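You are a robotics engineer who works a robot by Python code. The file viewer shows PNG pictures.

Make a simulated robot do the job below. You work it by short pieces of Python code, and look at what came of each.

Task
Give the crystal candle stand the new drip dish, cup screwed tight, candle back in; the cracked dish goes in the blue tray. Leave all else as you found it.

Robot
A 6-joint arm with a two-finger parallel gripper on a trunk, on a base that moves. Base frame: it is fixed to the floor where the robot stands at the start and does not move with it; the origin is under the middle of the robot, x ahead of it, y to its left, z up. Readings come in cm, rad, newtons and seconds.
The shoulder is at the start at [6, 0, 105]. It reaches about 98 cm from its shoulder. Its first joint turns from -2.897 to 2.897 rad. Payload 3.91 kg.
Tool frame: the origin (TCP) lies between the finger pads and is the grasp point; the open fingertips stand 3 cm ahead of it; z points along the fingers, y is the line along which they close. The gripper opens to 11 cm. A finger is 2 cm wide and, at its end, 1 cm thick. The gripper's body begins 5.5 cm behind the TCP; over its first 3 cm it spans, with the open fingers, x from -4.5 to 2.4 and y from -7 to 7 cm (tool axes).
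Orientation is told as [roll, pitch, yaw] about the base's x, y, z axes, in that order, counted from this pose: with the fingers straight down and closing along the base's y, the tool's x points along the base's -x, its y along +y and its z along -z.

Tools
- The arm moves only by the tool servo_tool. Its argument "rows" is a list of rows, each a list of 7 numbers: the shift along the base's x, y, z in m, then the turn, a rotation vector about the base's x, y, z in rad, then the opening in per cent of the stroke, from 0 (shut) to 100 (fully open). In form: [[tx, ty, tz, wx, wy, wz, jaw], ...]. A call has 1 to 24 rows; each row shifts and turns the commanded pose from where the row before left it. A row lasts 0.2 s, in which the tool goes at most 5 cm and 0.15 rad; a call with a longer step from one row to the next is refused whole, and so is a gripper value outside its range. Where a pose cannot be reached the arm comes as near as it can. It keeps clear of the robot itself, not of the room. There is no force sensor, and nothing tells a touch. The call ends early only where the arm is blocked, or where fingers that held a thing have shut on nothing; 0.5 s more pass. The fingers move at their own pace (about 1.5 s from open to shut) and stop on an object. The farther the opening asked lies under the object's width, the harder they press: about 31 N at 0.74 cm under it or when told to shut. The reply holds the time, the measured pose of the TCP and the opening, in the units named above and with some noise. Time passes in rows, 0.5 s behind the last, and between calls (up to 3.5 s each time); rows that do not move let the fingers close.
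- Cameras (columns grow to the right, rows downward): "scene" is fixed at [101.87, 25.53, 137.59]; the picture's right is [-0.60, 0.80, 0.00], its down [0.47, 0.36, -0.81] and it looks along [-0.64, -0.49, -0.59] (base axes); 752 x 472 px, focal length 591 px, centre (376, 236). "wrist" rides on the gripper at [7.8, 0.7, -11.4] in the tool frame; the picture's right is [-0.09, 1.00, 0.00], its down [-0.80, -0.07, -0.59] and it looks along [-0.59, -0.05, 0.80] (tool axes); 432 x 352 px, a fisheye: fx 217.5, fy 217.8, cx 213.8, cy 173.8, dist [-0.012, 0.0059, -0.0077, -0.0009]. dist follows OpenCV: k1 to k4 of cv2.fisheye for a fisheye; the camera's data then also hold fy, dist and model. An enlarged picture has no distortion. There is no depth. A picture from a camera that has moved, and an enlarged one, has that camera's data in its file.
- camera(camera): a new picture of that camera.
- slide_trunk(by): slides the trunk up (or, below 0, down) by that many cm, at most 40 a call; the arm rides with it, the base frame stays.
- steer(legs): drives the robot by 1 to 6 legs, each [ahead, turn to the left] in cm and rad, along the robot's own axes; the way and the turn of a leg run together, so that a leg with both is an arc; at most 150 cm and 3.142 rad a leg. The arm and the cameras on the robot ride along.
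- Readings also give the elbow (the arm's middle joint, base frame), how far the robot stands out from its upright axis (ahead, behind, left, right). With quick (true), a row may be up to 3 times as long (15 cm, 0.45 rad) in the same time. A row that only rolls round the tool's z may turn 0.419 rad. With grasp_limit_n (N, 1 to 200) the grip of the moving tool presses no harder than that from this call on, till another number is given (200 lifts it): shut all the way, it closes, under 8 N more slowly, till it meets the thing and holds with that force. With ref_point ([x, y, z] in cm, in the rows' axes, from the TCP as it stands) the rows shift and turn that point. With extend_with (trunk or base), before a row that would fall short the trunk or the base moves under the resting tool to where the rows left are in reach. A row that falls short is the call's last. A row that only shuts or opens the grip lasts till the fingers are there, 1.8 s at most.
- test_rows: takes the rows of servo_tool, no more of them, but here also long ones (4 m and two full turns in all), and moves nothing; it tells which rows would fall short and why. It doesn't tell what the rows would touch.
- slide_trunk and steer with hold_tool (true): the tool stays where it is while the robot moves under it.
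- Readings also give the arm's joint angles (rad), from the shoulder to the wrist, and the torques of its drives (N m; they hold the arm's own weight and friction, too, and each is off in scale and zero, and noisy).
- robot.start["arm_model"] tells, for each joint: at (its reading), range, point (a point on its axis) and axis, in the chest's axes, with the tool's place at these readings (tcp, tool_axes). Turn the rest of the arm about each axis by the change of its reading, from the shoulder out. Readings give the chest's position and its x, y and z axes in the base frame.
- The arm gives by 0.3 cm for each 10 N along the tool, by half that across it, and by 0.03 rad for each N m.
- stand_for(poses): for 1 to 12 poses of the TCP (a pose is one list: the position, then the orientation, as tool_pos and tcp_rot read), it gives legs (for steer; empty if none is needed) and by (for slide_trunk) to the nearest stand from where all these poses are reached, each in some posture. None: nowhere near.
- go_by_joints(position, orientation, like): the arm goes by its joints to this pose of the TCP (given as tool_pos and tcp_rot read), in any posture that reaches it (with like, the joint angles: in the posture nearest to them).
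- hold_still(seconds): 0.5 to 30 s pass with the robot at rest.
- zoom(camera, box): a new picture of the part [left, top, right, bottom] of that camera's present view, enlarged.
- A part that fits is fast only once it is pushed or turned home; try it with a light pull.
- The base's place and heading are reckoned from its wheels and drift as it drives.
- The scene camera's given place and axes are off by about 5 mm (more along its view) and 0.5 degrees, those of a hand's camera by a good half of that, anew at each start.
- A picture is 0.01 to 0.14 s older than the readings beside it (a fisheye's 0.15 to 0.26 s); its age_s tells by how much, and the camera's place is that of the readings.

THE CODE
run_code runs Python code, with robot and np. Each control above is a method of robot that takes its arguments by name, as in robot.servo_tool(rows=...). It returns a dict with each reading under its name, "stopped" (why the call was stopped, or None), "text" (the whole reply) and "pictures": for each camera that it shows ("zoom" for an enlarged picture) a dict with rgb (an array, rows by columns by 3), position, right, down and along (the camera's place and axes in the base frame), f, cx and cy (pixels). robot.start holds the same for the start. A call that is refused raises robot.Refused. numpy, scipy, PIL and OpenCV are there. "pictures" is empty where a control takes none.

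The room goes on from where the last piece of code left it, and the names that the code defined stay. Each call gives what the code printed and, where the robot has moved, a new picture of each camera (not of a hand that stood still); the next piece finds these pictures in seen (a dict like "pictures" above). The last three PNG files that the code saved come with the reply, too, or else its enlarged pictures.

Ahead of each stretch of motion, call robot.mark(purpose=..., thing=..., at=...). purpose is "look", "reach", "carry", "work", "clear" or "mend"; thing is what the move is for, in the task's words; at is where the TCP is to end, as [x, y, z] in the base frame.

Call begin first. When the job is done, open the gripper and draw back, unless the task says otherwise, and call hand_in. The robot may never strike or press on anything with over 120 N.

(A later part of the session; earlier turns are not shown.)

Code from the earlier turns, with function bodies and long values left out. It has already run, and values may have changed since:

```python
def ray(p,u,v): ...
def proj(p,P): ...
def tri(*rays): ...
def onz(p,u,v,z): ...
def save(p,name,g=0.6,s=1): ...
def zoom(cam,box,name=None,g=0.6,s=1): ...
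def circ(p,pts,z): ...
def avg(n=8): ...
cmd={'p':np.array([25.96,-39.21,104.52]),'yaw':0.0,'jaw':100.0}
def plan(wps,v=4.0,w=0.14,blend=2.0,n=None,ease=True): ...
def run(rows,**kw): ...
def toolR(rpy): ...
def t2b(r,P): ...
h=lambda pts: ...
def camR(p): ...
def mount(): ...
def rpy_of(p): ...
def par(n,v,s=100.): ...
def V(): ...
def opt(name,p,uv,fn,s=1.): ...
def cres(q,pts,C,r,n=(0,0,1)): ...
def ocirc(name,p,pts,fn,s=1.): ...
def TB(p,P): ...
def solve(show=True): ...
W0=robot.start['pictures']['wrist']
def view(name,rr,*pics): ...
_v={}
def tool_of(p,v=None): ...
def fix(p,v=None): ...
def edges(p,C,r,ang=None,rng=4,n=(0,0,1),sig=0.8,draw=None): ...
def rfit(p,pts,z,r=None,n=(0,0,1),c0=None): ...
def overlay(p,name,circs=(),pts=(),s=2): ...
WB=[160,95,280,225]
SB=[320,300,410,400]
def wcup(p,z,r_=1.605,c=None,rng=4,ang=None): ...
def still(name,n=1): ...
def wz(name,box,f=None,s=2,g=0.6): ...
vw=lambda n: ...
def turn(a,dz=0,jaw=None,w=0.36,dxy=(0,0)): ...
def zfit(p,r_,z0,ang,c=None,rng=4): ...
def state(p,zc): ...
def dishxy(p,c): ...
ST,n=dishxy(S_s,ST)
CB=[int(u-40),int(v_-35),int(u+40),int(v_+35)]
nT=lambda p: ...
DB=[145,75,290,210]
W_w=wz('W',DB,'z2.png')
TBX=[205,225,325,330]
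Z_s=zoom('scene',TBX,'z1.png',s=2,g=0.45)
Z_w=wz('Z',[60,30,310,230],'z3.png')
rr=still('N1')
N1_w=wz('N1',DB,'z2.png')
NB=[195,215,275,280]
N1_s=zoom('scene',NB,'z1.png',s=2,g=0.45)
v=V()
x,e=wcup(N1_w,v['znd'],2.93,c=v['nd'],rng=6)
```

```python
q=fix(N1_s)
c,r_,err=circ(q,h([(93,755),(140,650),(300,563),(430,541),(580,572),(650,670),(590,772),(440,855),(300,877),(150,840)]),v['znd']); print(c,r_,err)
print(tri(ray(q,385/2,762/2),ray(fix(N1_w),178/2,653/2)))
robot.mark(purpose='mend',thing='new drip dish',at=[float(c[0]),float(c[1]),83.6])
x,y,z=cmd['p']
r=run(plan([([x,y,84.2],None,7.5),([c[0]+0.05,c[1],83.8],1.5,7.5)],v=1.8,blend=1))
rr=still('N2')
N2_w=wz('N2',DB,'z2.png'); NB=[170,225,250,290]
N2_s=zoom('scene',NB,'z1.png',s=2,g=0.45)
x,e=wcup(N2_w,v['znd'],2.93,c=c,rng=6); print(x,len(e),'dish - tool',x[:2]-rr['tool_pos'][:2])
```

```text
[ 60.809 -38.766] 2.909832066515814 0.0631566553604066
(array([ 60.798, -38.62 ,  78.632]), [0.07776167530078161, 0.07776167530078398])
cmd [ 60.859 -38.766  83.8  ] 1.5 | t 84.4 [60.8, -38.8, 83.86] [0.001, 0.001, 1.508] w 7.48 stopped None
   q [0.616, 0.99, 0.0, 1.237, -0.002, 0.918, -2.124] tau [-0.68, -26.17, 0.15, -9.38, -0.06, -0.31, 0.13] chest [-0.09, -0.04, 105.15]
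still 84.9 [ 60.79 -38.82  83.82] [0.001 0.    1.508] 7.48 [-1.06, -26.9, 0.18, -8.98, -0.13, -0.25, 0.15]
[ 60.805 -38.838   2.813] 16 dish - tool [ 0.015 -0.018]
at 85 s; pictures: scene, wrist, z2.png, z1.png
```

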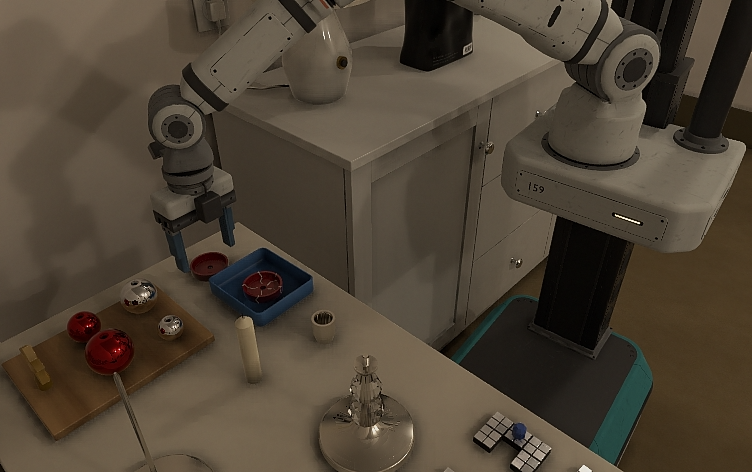

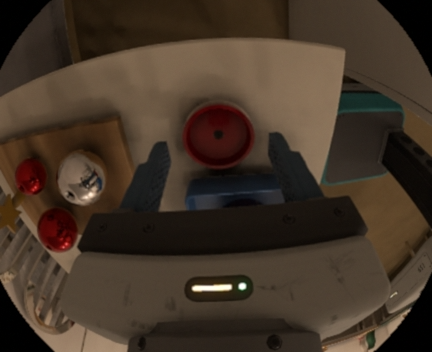

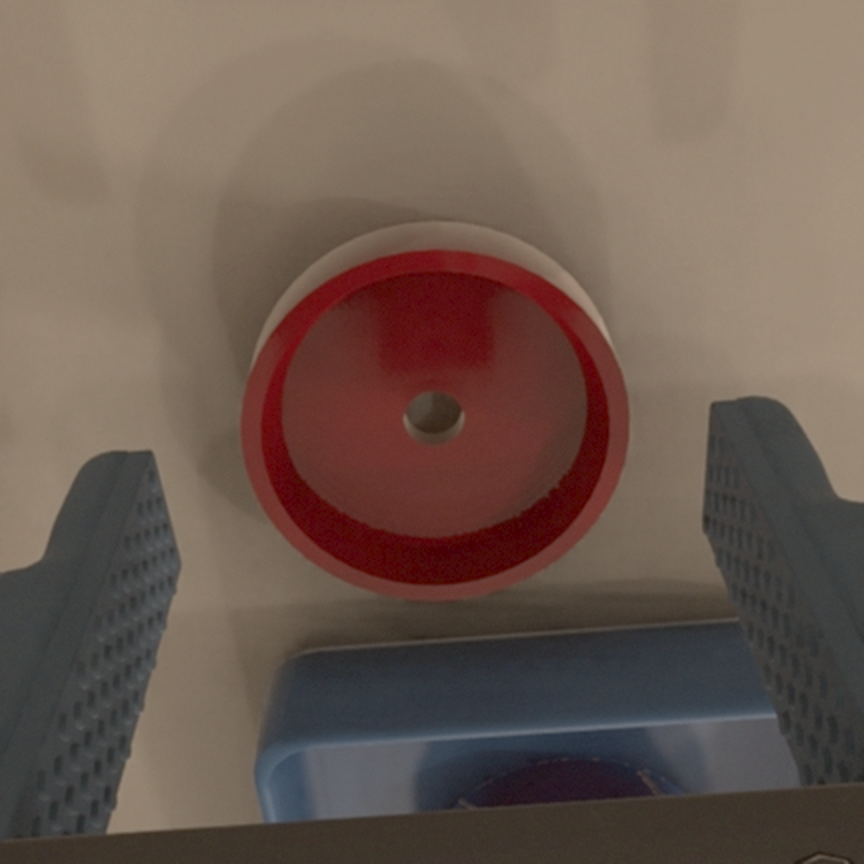

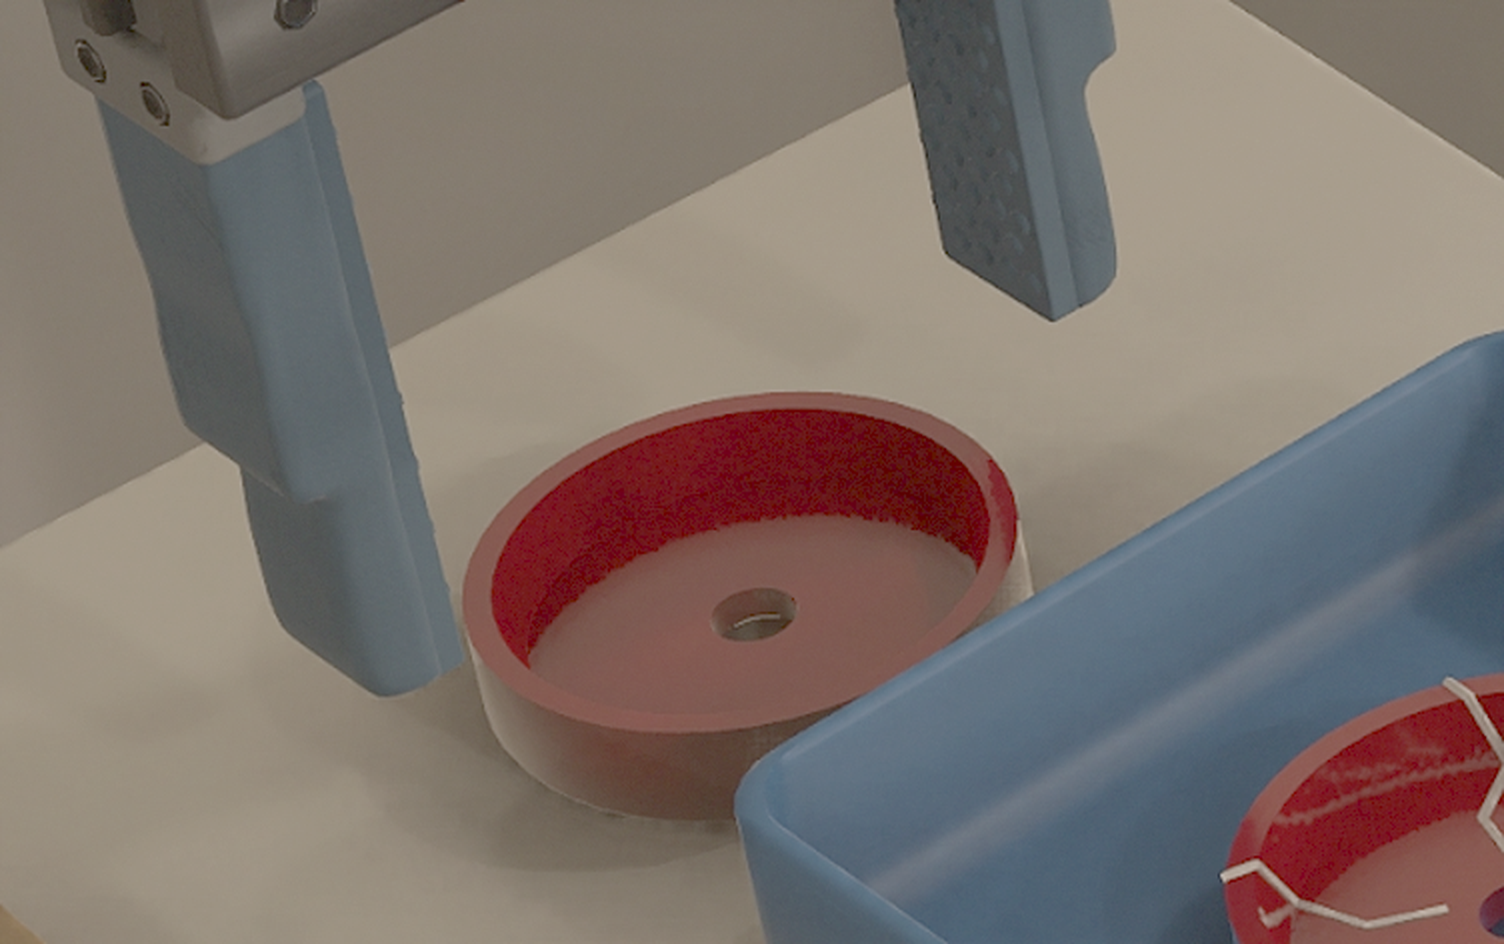

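```python
par('nd2',[60.8,-38.75])
ocirc('N2_d',N2_w,h([(241,435),(295,305),(434,250),(570,298),(629,425),(575,545),(436,601),(300,552)]),lambda v:([*v['nd2'],v['znd']],v['rd']),.8)
ocirc('N2s_d',N2_s,h([(462,605),(520,500),(650,422),(800,391),(950,424),(1018,520),(670,733),(520,695)]),lambda v:([*v['nd2'],v['znd']],v['rd']),1.2)
opt('N2s',N2_s,h([(461,666),(1053,323),(944,253)]),lambda v:TB(N2_w,[[-v['hw'],-3.74-v['e'],v['L']],[-v['hw'],3.74+v['e'],v['L']],[v['hw'],3.74+v['e'],v['L']]]),1.5)
solve(['nd2','znd','zt','TN2','rod']); v=V()
d=v['nd2']-v['TN2'][:2]; print(d)
robot.mark(purpose='reach',thing='new drip dish',at=[60.8,-38.75,81.2])
r=run(plan([([*(cmd['p'][:2]+d),81.2],None,7.2)],v=1.3))
rr=still('N3')
N3_w=wz('N3',DB,'z2.png'); N3_s=zoom('scene',NB,'z1.png',s=2,g=0.45)
x,e=wcup(N3_w,v['znd'],2.93,c=v['nd2'],rng=5); print(x,len(e),'dish - tool',x[:2]-rr['tool_pos'][:2])
```

```text
znd [79.4309] +- [0.17]
zt [78.1982] +- [0.172]
rod [69.9526, -0.016, 91.9416] +- [0.026, 0.024, 0.17]
TN2 [60.8087, -38.7788, 83.7347, 0.0012, 0.0, 1.508] +- [0.026, 0.029, 0.028, 0.001, 0.001, 0.001]
nd2 [60.7645, -38.6983] +- [0.027, 0.031]
{'LLo': 0.8, 'Af1': 0.3, 'Af2': 0.6, 'W0f': 0.8, 'As': 0.4, 'S0': 0.5, 's_foot': 0.9, 's_dish': 0.5, 's_cup': 0.4, 'A_foot': 0.4, 'A_dish': 0.5, 'A_cup': 0.6, 's_wick': 0.6, 'A_wick': 0.1, 's_nd': 0.6, 's_nh': 0.5, 'A_nh': 0.2, '0_nh': 0.4, 's_co': 0.2, 'A_co': 0.4, '0_co': 0.6, 'B_foot': 0.6, 'B_dish': 0.3, 'B_cup': 0.4, 'B_wick': 0.4, 'Bf': 0.4, 'Bs': 0.1, 'D_foot': 1.1, 'D_dish': 0.6, 'D_cup': 0.5, 'Df': 0.4, 'Ds': 1.0, 'D_cb': 0.7, 'Ds_cb': 0.3, 's_ndb': 0.5, 'zt': 0.8, 'Es_cb': 0.3, 'Es': 0.1, 'touch': 0.4, 'G_foot': 0.5, 'G_dish': 0.6, 'G_cup': 0.5, 'Gf': 0.3, 'Gs': 0.4, 'H_cup': 0.3, 'H_dish': 1.1, 'Hs': 1.0, 'U_ci': 0.6, 'Us_ci': 0.7, 'Us_cb':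 0.5, 'cupax': 1.1, 'Us': 0.3, 'W_rod': 0.1, 'Ws_rod': 0.1, 'W_d': 0.3, 'Ws_d': 0.3, 'Ws': 0.6, 'Wf': 0.6, 'Z_nh': 0.9, 'Z_nd': 0.8, 'Zs': 0.4, 'N2_d': 0.5, 'N2s_d': 0.9, 'N2s': 0.8}
[-0.044  0.081]
cmd [ 60.815 -38.686  81.2  ] 1.5 | t 86.1 [60.72, -38.62, 81.17] [0.001, 0.0, 1.508] w 7.19 stopped None
   q [0.614, 1.028, 0.0, 1.236, 0.0, 0.878, -2.121] tau [-1.15, -27.14, 0.04, -8.76, -0.14, -0.23, 0.13] chest [-0.08, -0.03, 105.15]
still 86.6 [ 60.71 -38.62  81.18] [0.001 0.    1.508] 7.19 [-1.03, -27.04, 0.07, -9.11, -0.13, -0.21, 0.11]
[ 60.666 -38.653   2.95 ] 36 dish - tool [-0.044 -0.033]
at 87 s; pictures: scene, wrist, z2.png, z1.png
```

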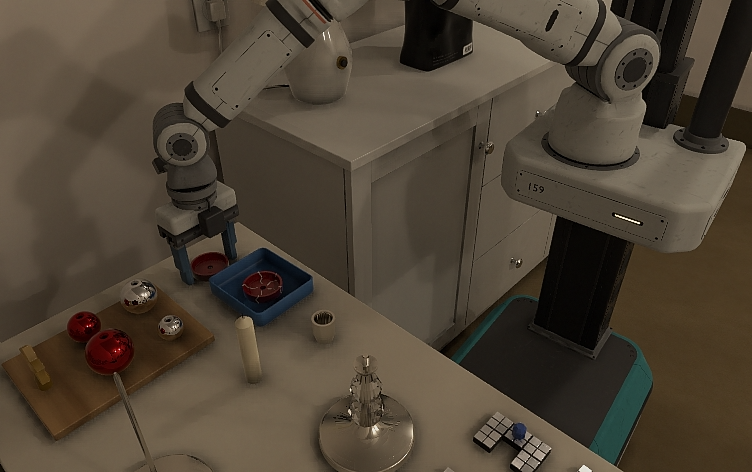

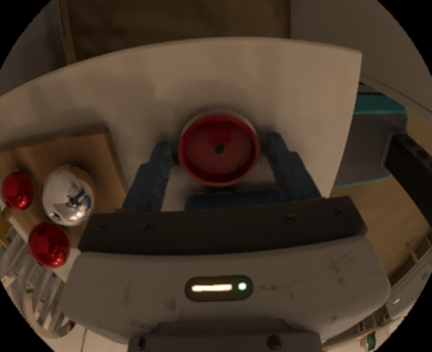

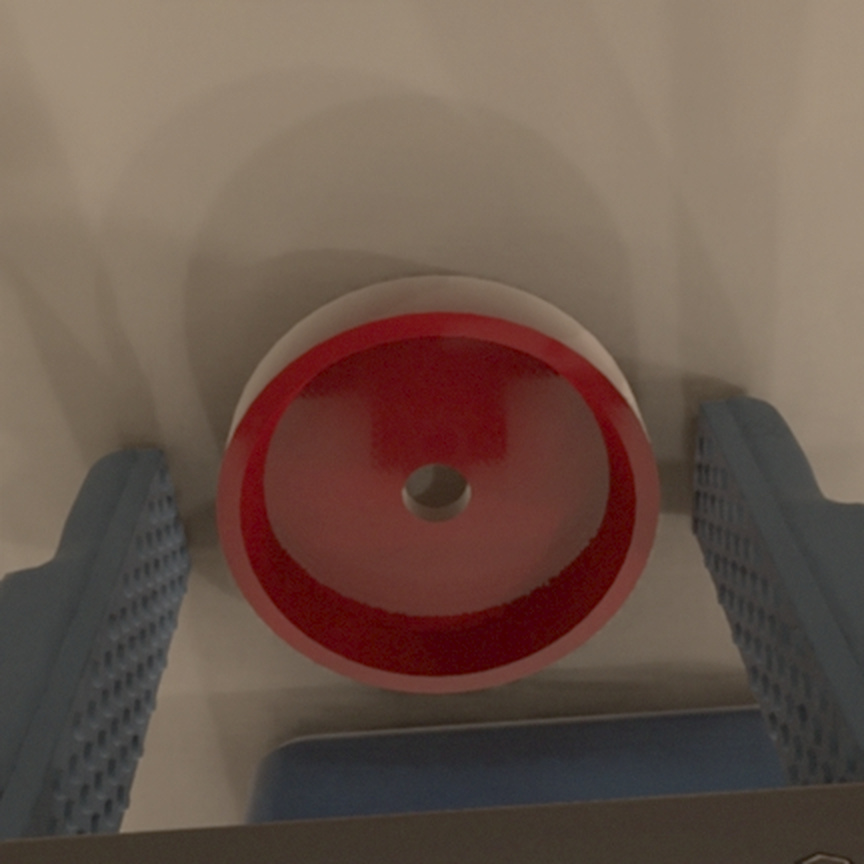

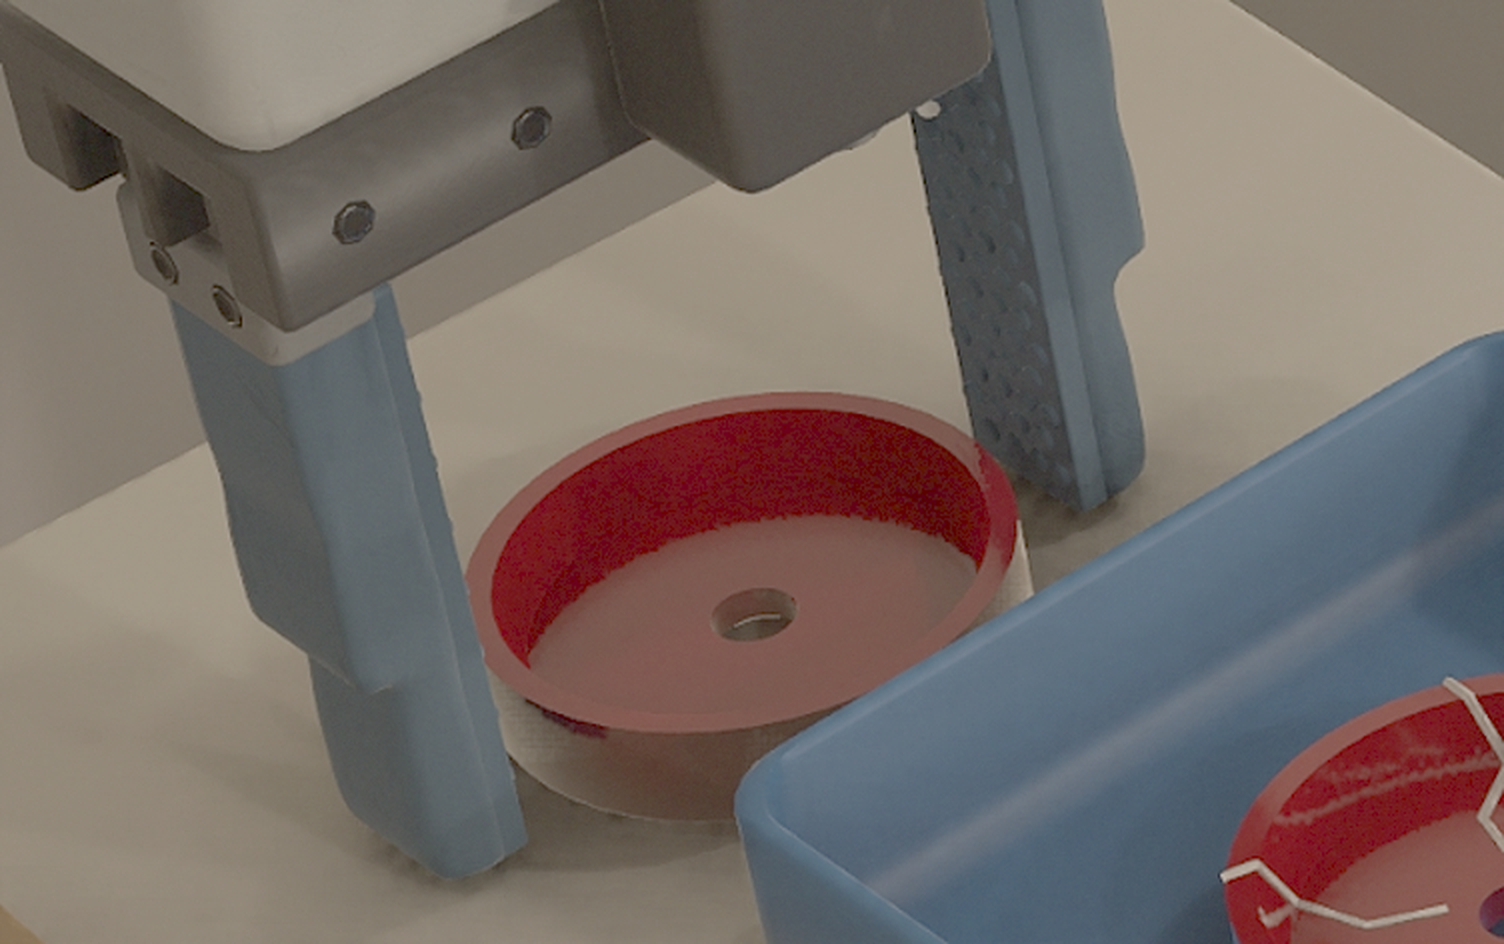

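```python
r=run([[0,0,0,0,0,0,0],[0,0,0,0,0,0,0]],grasp_limit_n=15)
assert 5.4<r['width']<6.1
robot.mark(purpose='carry',thing='new drip dish',at=[69.95,0,93.7])
x,y,z=cmd['p']
r=run([[0,0,0.005,0,0,0,0]]+[[*a[:6],0] for a in plan([([x,y,86],None,None),([63,-27,96.5],None,None),([70.0,-0.06,96.5],None,None),([70.0,-0.06,95.0],None,None)],v=3.8,blend=[2.5,6,2])])
rr=still('N4')
N4_w=wz('N4',DB,'z2.png'); N4_s=zoom('scene',SB,'z1.png',s=2,g=0.45)
```

```text
cmd [ 60.815 -38.686  81.2  ] 1.5 | t 87.9 [60.75, -38.6, 81.15] [0.003, -0.002, 1.508] w 5.81 stopped None
   q [0.614, 1.028, 0.0, 1.236, -0.002, 0.88, -2.121] tau [-1.1, -26.98, 0.04, -9.11, -0.14, -0.26, 0.1] chest [-0.07, -0.05, 105.15]
cmd [70.   -0.06 95.5 ] 1.5 | t 91.5 [69.91, 0.13, 95.33] [0.003, -0.002, 1.508] w 5.81 stopped None
   q [-0.002, 0.756, 0.0, 1.349, 0.002, 1.038, -1.506] tau [-1.05, -24.84, 0.08, -9.47, -0.05, -0.27, 0.06] chest [-0.07, -0.04, 105.15]
still 92.0 [69.9   0.11 95.35] [0.003 0.    1.508] 5.81 [-1.12, -24.69, 0.14, -9.81, -0.15, -0.19, 0.11]
at 92 s; pictures: scene, wrist, z2.png, z1.png
```

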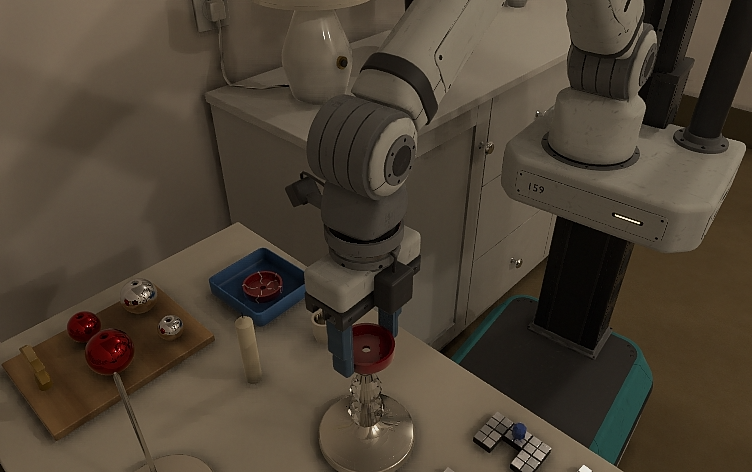

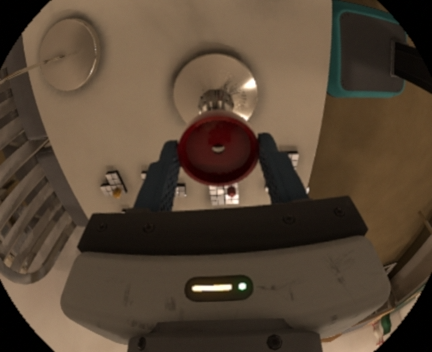

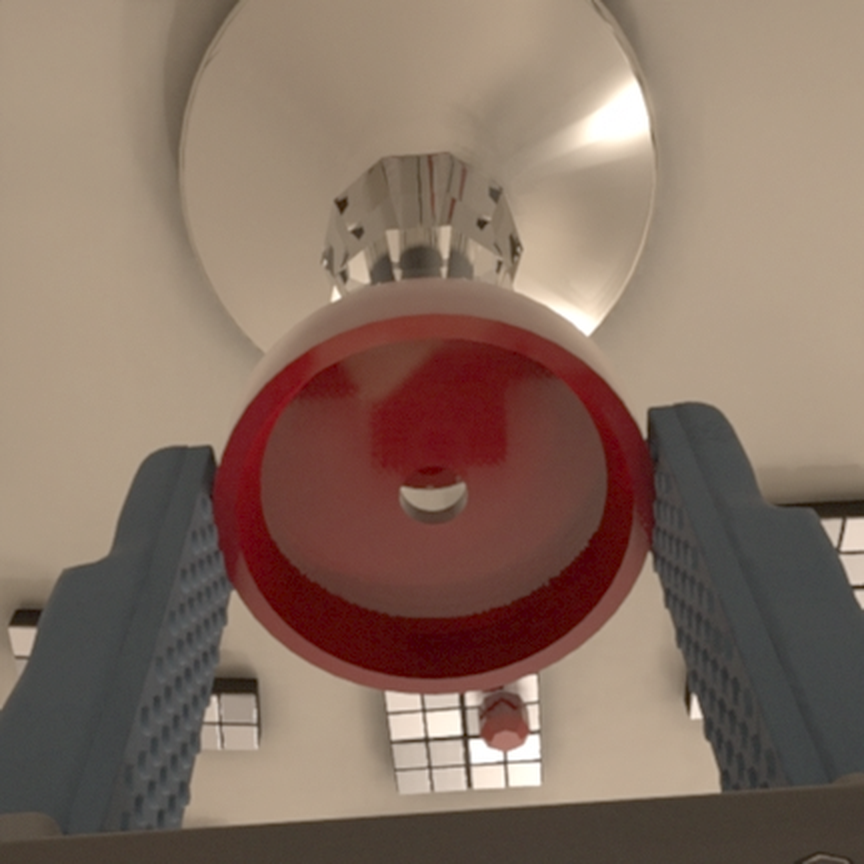

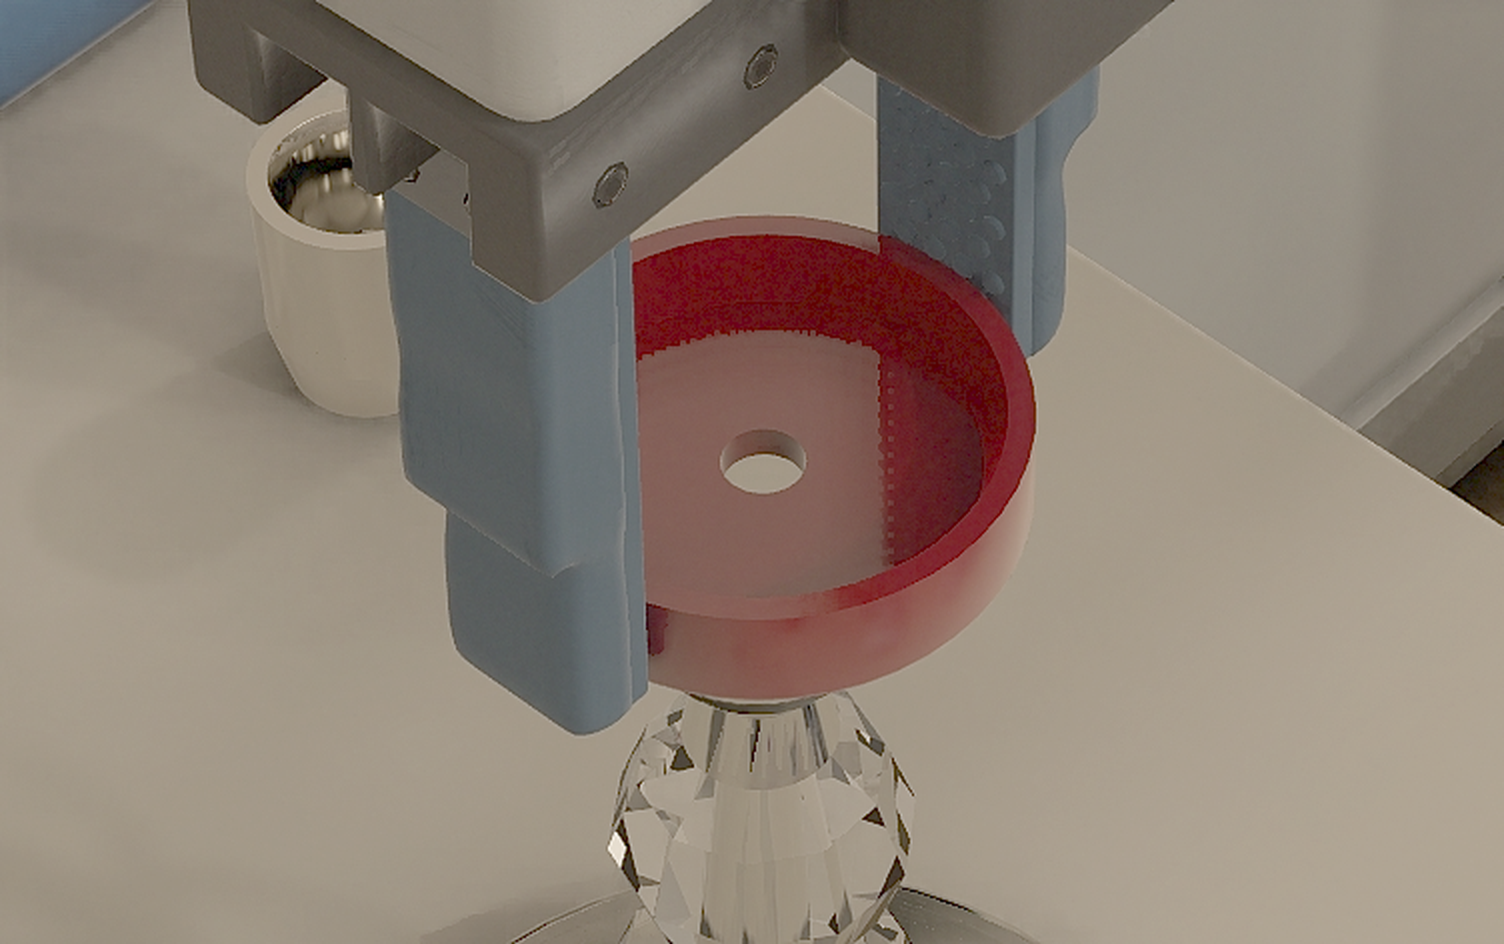

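```python
par('zf2',79.2);par('rf2',5.55)
ocirc('W_foot',W_w,h([(171,185),(190,85),(240,3),(603,3),(655,90),(673,185),(655,280),(612,352),(243,368),(192,285)]),lambda v:([*v['rod'][:2],v['zf2']],v['rf2']),1)
ocirc('N4_foot',N4_w,h([(179,175),(195,80),(238,3),(601,3),(643,85),(657,170),(638,262),(592,333),(262,353),(200,270)]),lambda v:([*v['rod'][:2],v['zf2']],v['rf2']),1)
par('dT',[0,0,1.75])
x,e=wcup(N4_w,93.6,2.93,c=[69.9,0.11],rng=4); print(x,len(e))
ocirc('N4_d',N4_w,e[::2],lambda v:(TB(N4_w,v['dT'])[0],v['rd']),.7)
opt('N4_h',N4_w,h([(433.5,495)]),lambda v:TB(N4_w,v['dT']+[0,0,.81]),.6)
opt('N4s_h',N4_s,h([(763,461.5)]),lambda v:TB(N4_w,v['dT']+[0,0,.81]),.6)
ocirc('N4s_d',N4_s,h([(635,236),(765,215),(880,235),(1036,412),(960,552),(765,619),(650,604)]),lambda v:(TB(N4_w,v['dT'])[0],v['rd']),1)
opt('N4s',N4_s,h([(648,690)]),lambda v:TB(N4_w,[[-v['hw'],-2.905-v['e'],v['L']]]),1.5)
solve(['dT','TN4','rod','zf2','rf2']); v=V(); _v['v']=v
hole=TB(N4_w,v['dT']+[0,0,1.2])[0]; print(hole,v['rod']-hole)
```

```text
[69.897  0.099  2.957] 33
rod [69.9549, -0.023, 91.9347] +- [0.023, 0.022, 0.169]
TN4 [69.9014, 0.0976, 95.3775, 0.003, -0.0, 1.508] +- [0.023, 0.023, 0.029, 0.001, 0.001, 0.001]
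zf2 [78.9972] +- [0.208]
rf2 [5.608] +- [0.026]
dT [0.0585, -0.0029, 1.674] +- [0.013, 0.009, 0.167]
{'LLo': 0.9, 'Af1': 0.3, 'Af2': 0.5, 'W0f': 0.8, 'As': 0.4, 'S0': 0.5, 's_foot': 0.9, 's_dish': 0.5, 's_cup': 0.4, 'A_foot': 0.3, 'A_dish': 0.5, 'A_cup': 0.6, 's_wick': 0.6, 'A_wick': 0.1, 's_nd': 0.6, 's_nh': 0.5, 'A_nh': 0.2, '0_nh': 0.6, 's_co': 0.2, 'A_co': 0.4, '0_co': 0.7, 'B_foot': 0.6, 'B_dish': 0.4, 'B_cup': 0.4, 'B_wick': 0.4, 'Bf': 0.3, 'Bs': 0.1, 'D_foot': 1.1, 'D_dish': 0.6, 'D_cup': 0.5, 'Df': 0.4, 'Ds': 1.0, 'D_cb': 0.7, 'Ds_cb': 0.3, 's_ndb': 0.4, 'zt': 0.8, 'Es_cb': 0.3, 'Es': 0.1, 'touch': 0.5, 'G_foot': 0.5, 'G_dish': 0.6, 'G_cup': 0.6, 'Gf': 0.2, 'Gs': 0.4, 'H_cup': 0.3, 'H_dish': 1.1, 'Hs': 1.1, 'U_ci': 0.6, 'Us_ci': 0.7, 'Us_cb': 0.5, 'cupax': 1.0, 'Us': 0.3, 'W_rod': 0.5, 'Ws_rod': 0.3, 'W_d': 0.2, 'Ws_d': 0.3, 'Ws': 0.5, 'Wf': 0.7, 'Z_nh': 0.9, 'Z_nd': 0.8, 'Zs': 0.4, 'N2_d': 0.5, 'N2s_d': 0.9, 'N2s': 0.8, 'W_foot': 0.7, 'N4_foot': 0.4, 'N4_d': 0.3, 'N4_h': 0.3, 'N4s_h': 0.6, 'N4s_d': 0.9, 'N4s': 0.6}
[69.892  0.04  92.504] [ 0.063 -0.063 -0.569]
at 92 s; pictures: none, as the robot has not moved
```

```python
r=run([[0.0006,-0.0006,-0.003,0,0,0,0],[0,0,-0.002,0,0,0,0],[0,0,0,0,0,0,0],[0,0,0,0,0,0,0]])
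view('N5',r)
N5_w=wz('N5',DB,'z2.png'); N5_s=zoom('scene',SB,'z1.png',s=2,g=0.45)
N5_w2=wz('N5',[195,125,243,173],'z3.png')
zh=r['tool_pos'][2]-1.674-0.81
print('expected hole px',2*proj(fix(N5_s),[*v['rod'][:2],zh]), 2*proj(fix(N5_w),[*v['rod'][:2],zh]))
```

```text
cmd [70.06 -0.12 95.  ] 1.5 | t 92.9 [70.04, 0.0, 95.0] [0.003, 0.0, 1.508] w 5.81 stopped None
   q [0.0, 0.763, 0.0, 1.349, 0.002, 1.033, -1.508] tau [-1.17, -24.76, 0.12, -9.78, -0.11, -0.17, 0.11] chest [-0.07, -0.04, 105.15]
expected hole px [[755.284 485.363]] [[439.425 496.836]]
at 93 s; pictures: scene, wrist, z2.png, z1.png, z3.png
```

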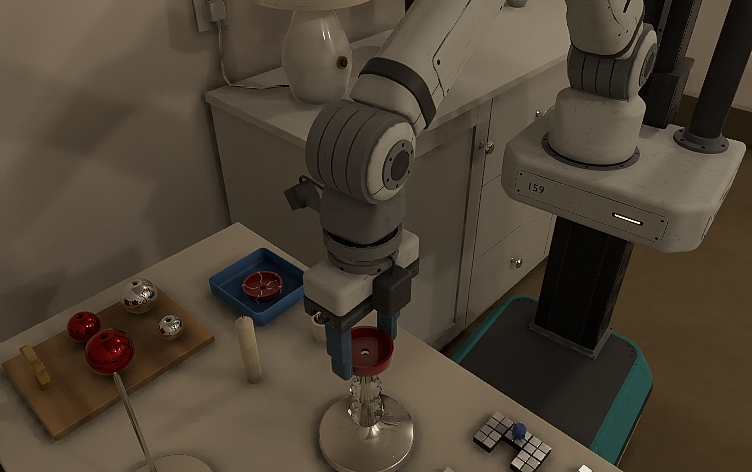

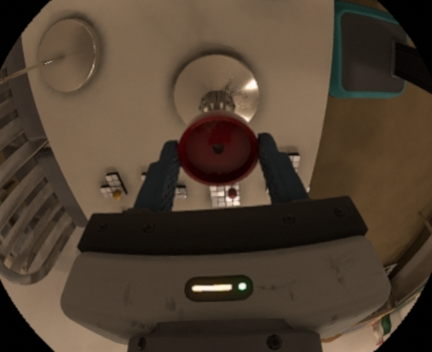

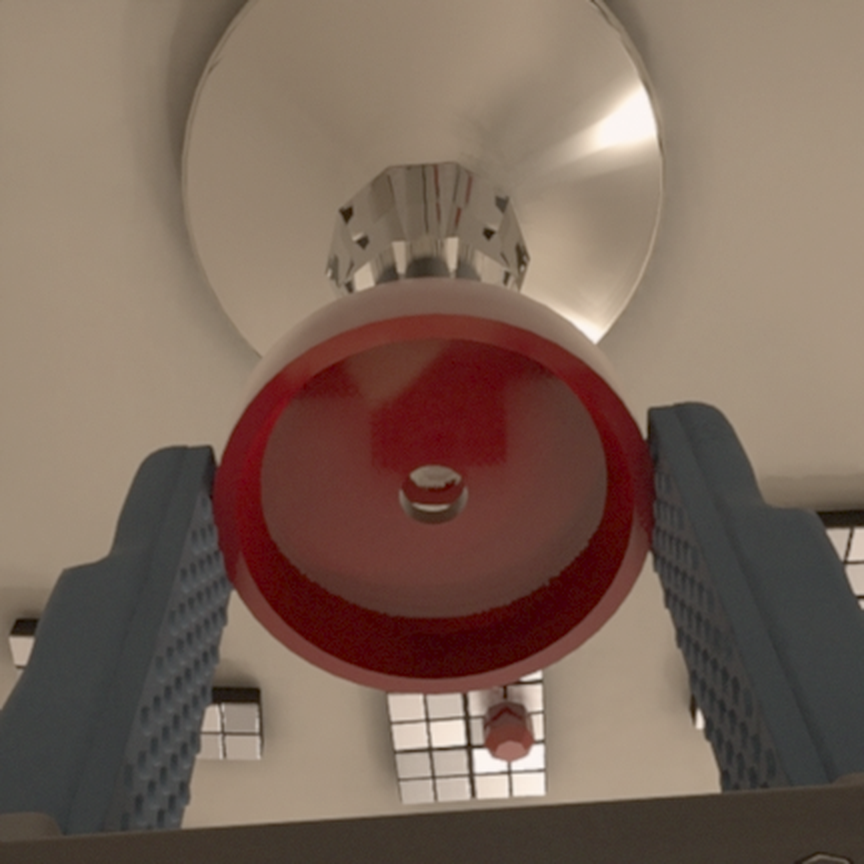

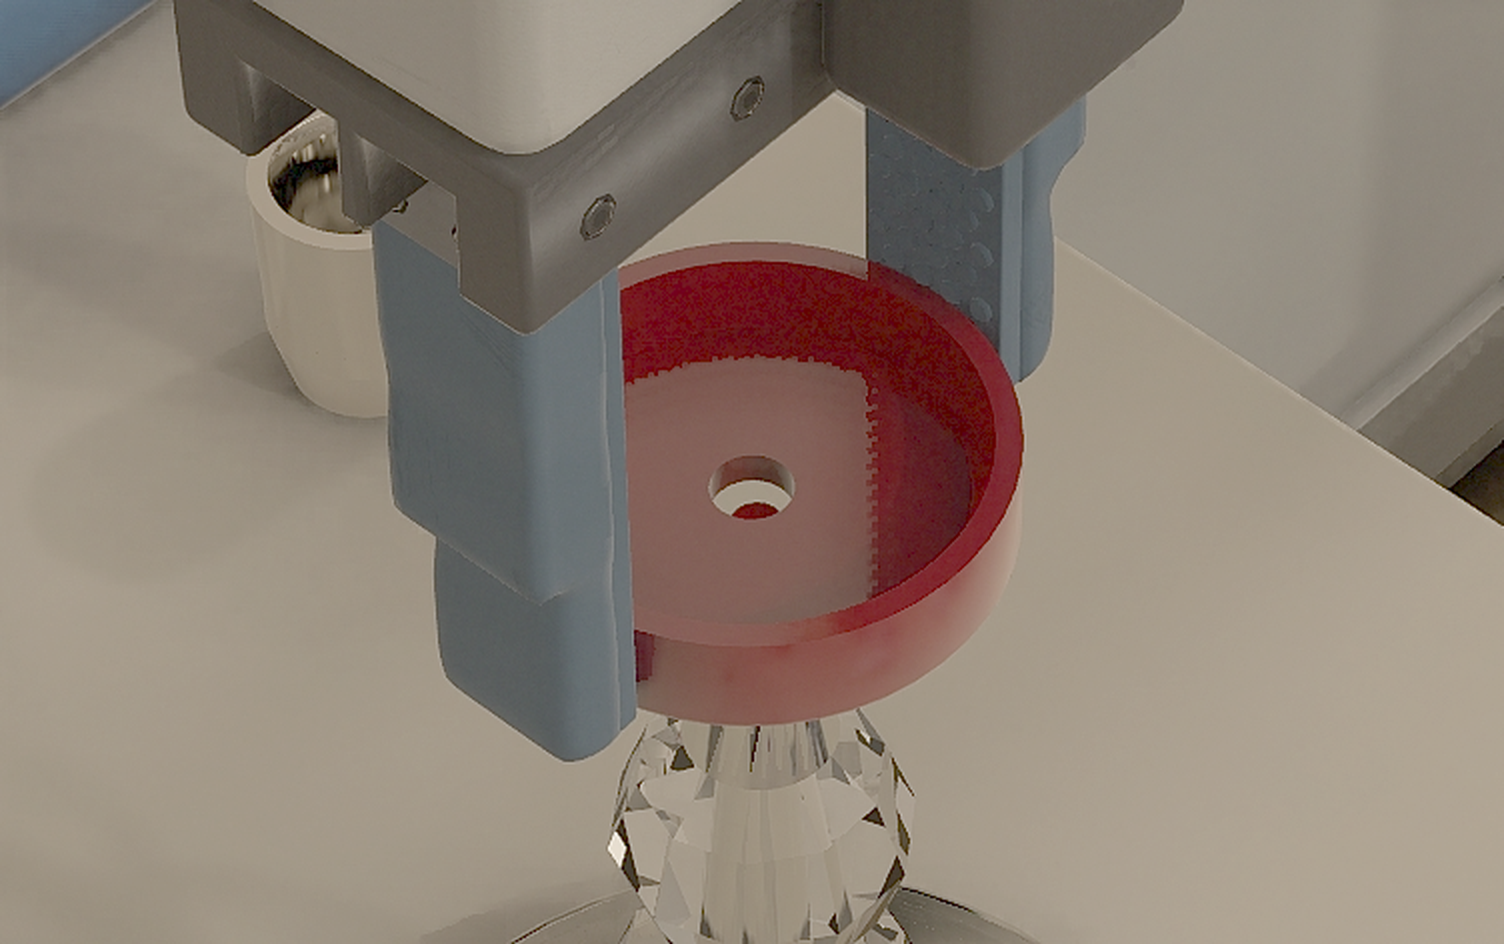

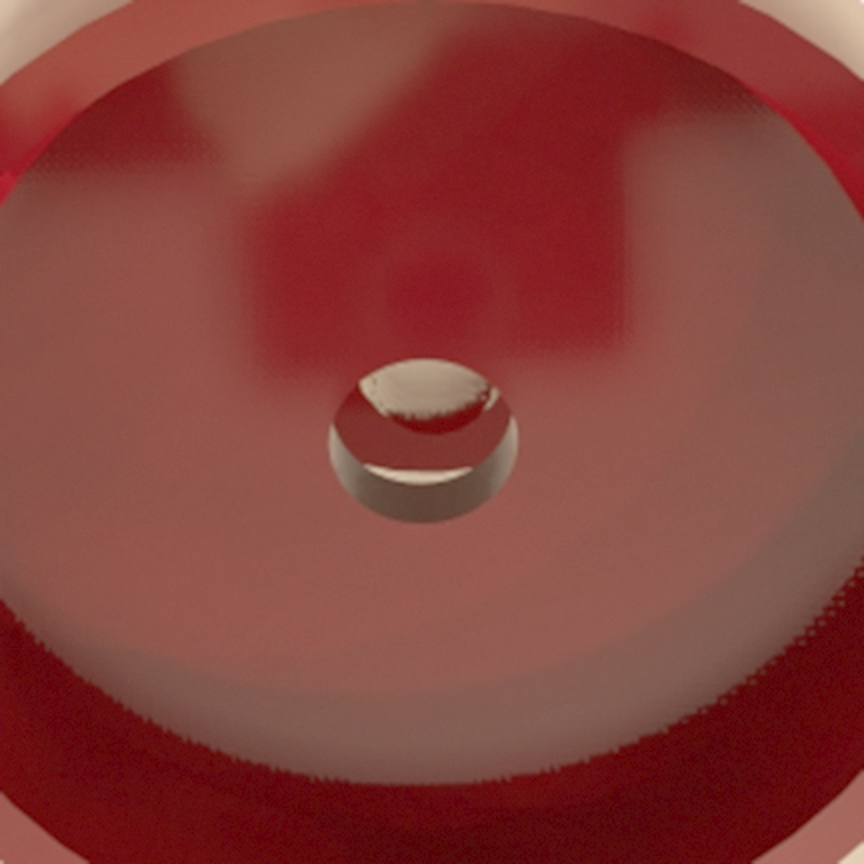

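```python
r=run([[-0.0003,0.0001,-0.002,0,0,0,0],[0,0,-0.0025,0,0,0,0],[0,0,-0.003,0,0,0,0],[0,0,-0.003,0,0,0,0],[0,0,-0.002,0,0,0,0],[0,0,-0.0015,0,0,0,0]])
N6_s=zoom('scene',SB,'z1.png',s=2,g=0.45)
print(zfit(N6_s,2.93,90.78,np.arange(20,110,5),ST))
```

```text
cmd [70.03 -0.11 93.6 ] 1.5 | t 94.3 [69.89, -0.03, 93.56] [0.003, 0.0, 1.508] w 5.81 stopped None
   q [0.0, 0.777, 0.0, 1.363, 0.002, 1.004, -1.508] tau [-1.13, -23.13, 0.03, -9.08, -0.13, -0.37, 0.11] chest [-0.09, -0.03, 105.16]
(array([ 0.013, 90.82 ]), 17, 18)
at 94 s; pictures: scene, wrist, z1.png
```

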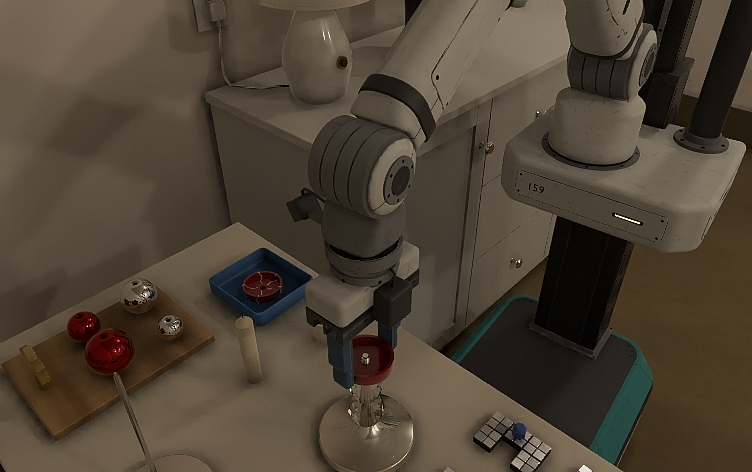

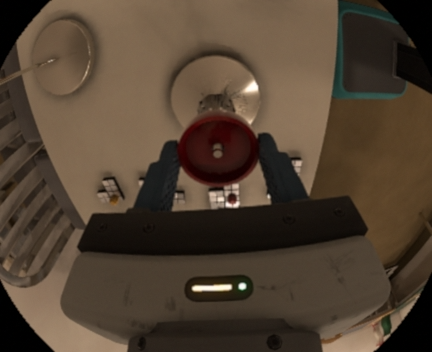

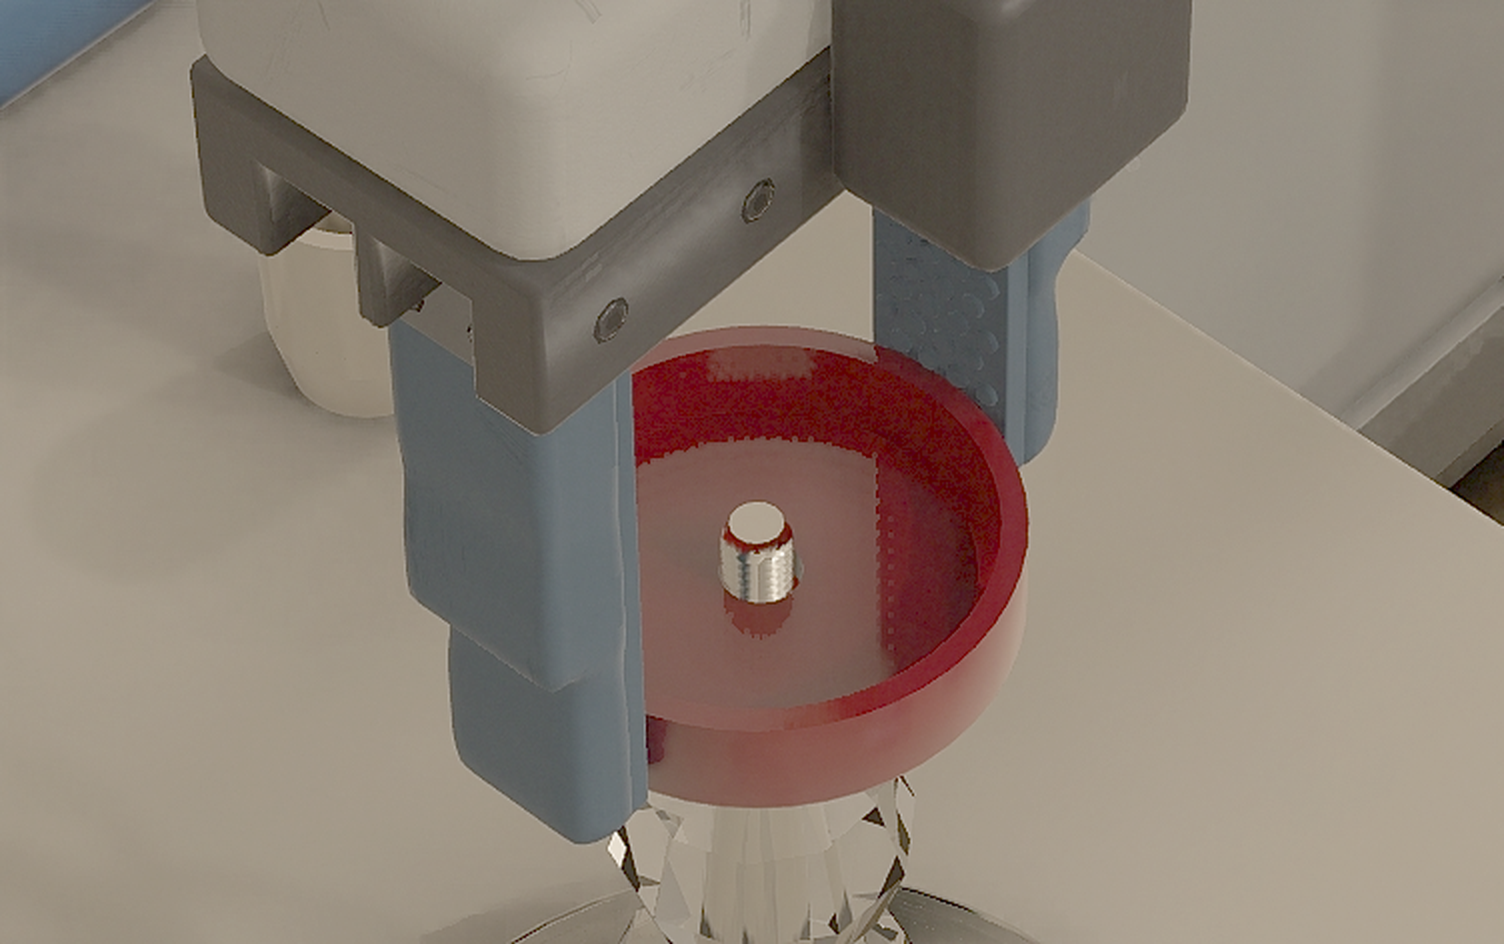

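```python
robot.mark(purpose='clear',thing='new drip dish',at=[70,0,97])
r=run([[0,0,0,0,0,0,66],[0,0,0.01,0,0,0,67],[0,0,0.02,0,0,0,67]])
c1=zoom('scene',CB); x,e=wcup(c1,82.0,1.292,c=[60.85,-14.45],rng=6); print(x,len(e))
robot.mark(purpose='reach',thing='cup',at=[60.85,-14.45,82.5])
r=run(plan([([69,-1.5,98],1.55,7),([61,-14.4,97],2.15,5.2),([60.95,-14.55,86.2],2.2,5)],v=3.5,blend=[1,6]))
rr=still('C1')
C1_w=wz('C1',WB,'z2.png'); C1_s=zoom('scene',CB,'z1.png',s=2,g=0.45); C1_s2=zoom('scene',SB,'z3.png',s=1,g=0.45)
x,e=wcup(C1_w,82.0,1.292,c=[60.85,-14.45],rng=6); print(x,len(e))
x2,e2=wcup(C1_s,82.0,1.292,c=[60.85,-14.45],rng=6); print(x2,len(e2))
```

```text
cmd [70.03 -0.11 96.6 ] 1.5 | t 95.8 [69.88, 0.08, 96.56] [0.001, 0.0, 1.508] w 7.34 stopped None
   q [0.0, 0.744, 0.0, 1.339, 0.0, 1.061, -1.506] tau [-1.1, -24.35, 0.14, -9.86, -0.14, -0.11, 0.11] chest [-0.06, -0.04, 105.15]
[ 60.772 -14.426   1.334] 9
cmd [ 60.95 -14.55  86.2 ] 2.2 | t 98.3 [60.88, -14.53, 86.21] [0.001, 0.004, 2.208] w 4.98 stopped None
   q [0.258, 0.733, 0.0, 1.696, -0.005, 0.71, -2.463] tau [-0.8, -21.57, 0.11, -8.64, -0.04, -0.17, 0.17] chest [-0.09, -0.03, 105.15]
still 98.8 [ 60.85 -14.55  86.25] [0.    0.001 2.205] 4.98 [-1.17, -22.58, 0.14, -8.2, -0.12, -0.24, 0.11]
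[ 60.945 -14.39    1.286] 30
[ 60.764 -14.324   1.324] 6
at 99 s; pictures: scene, wrist, z2.png, z1.png, z3.png
```

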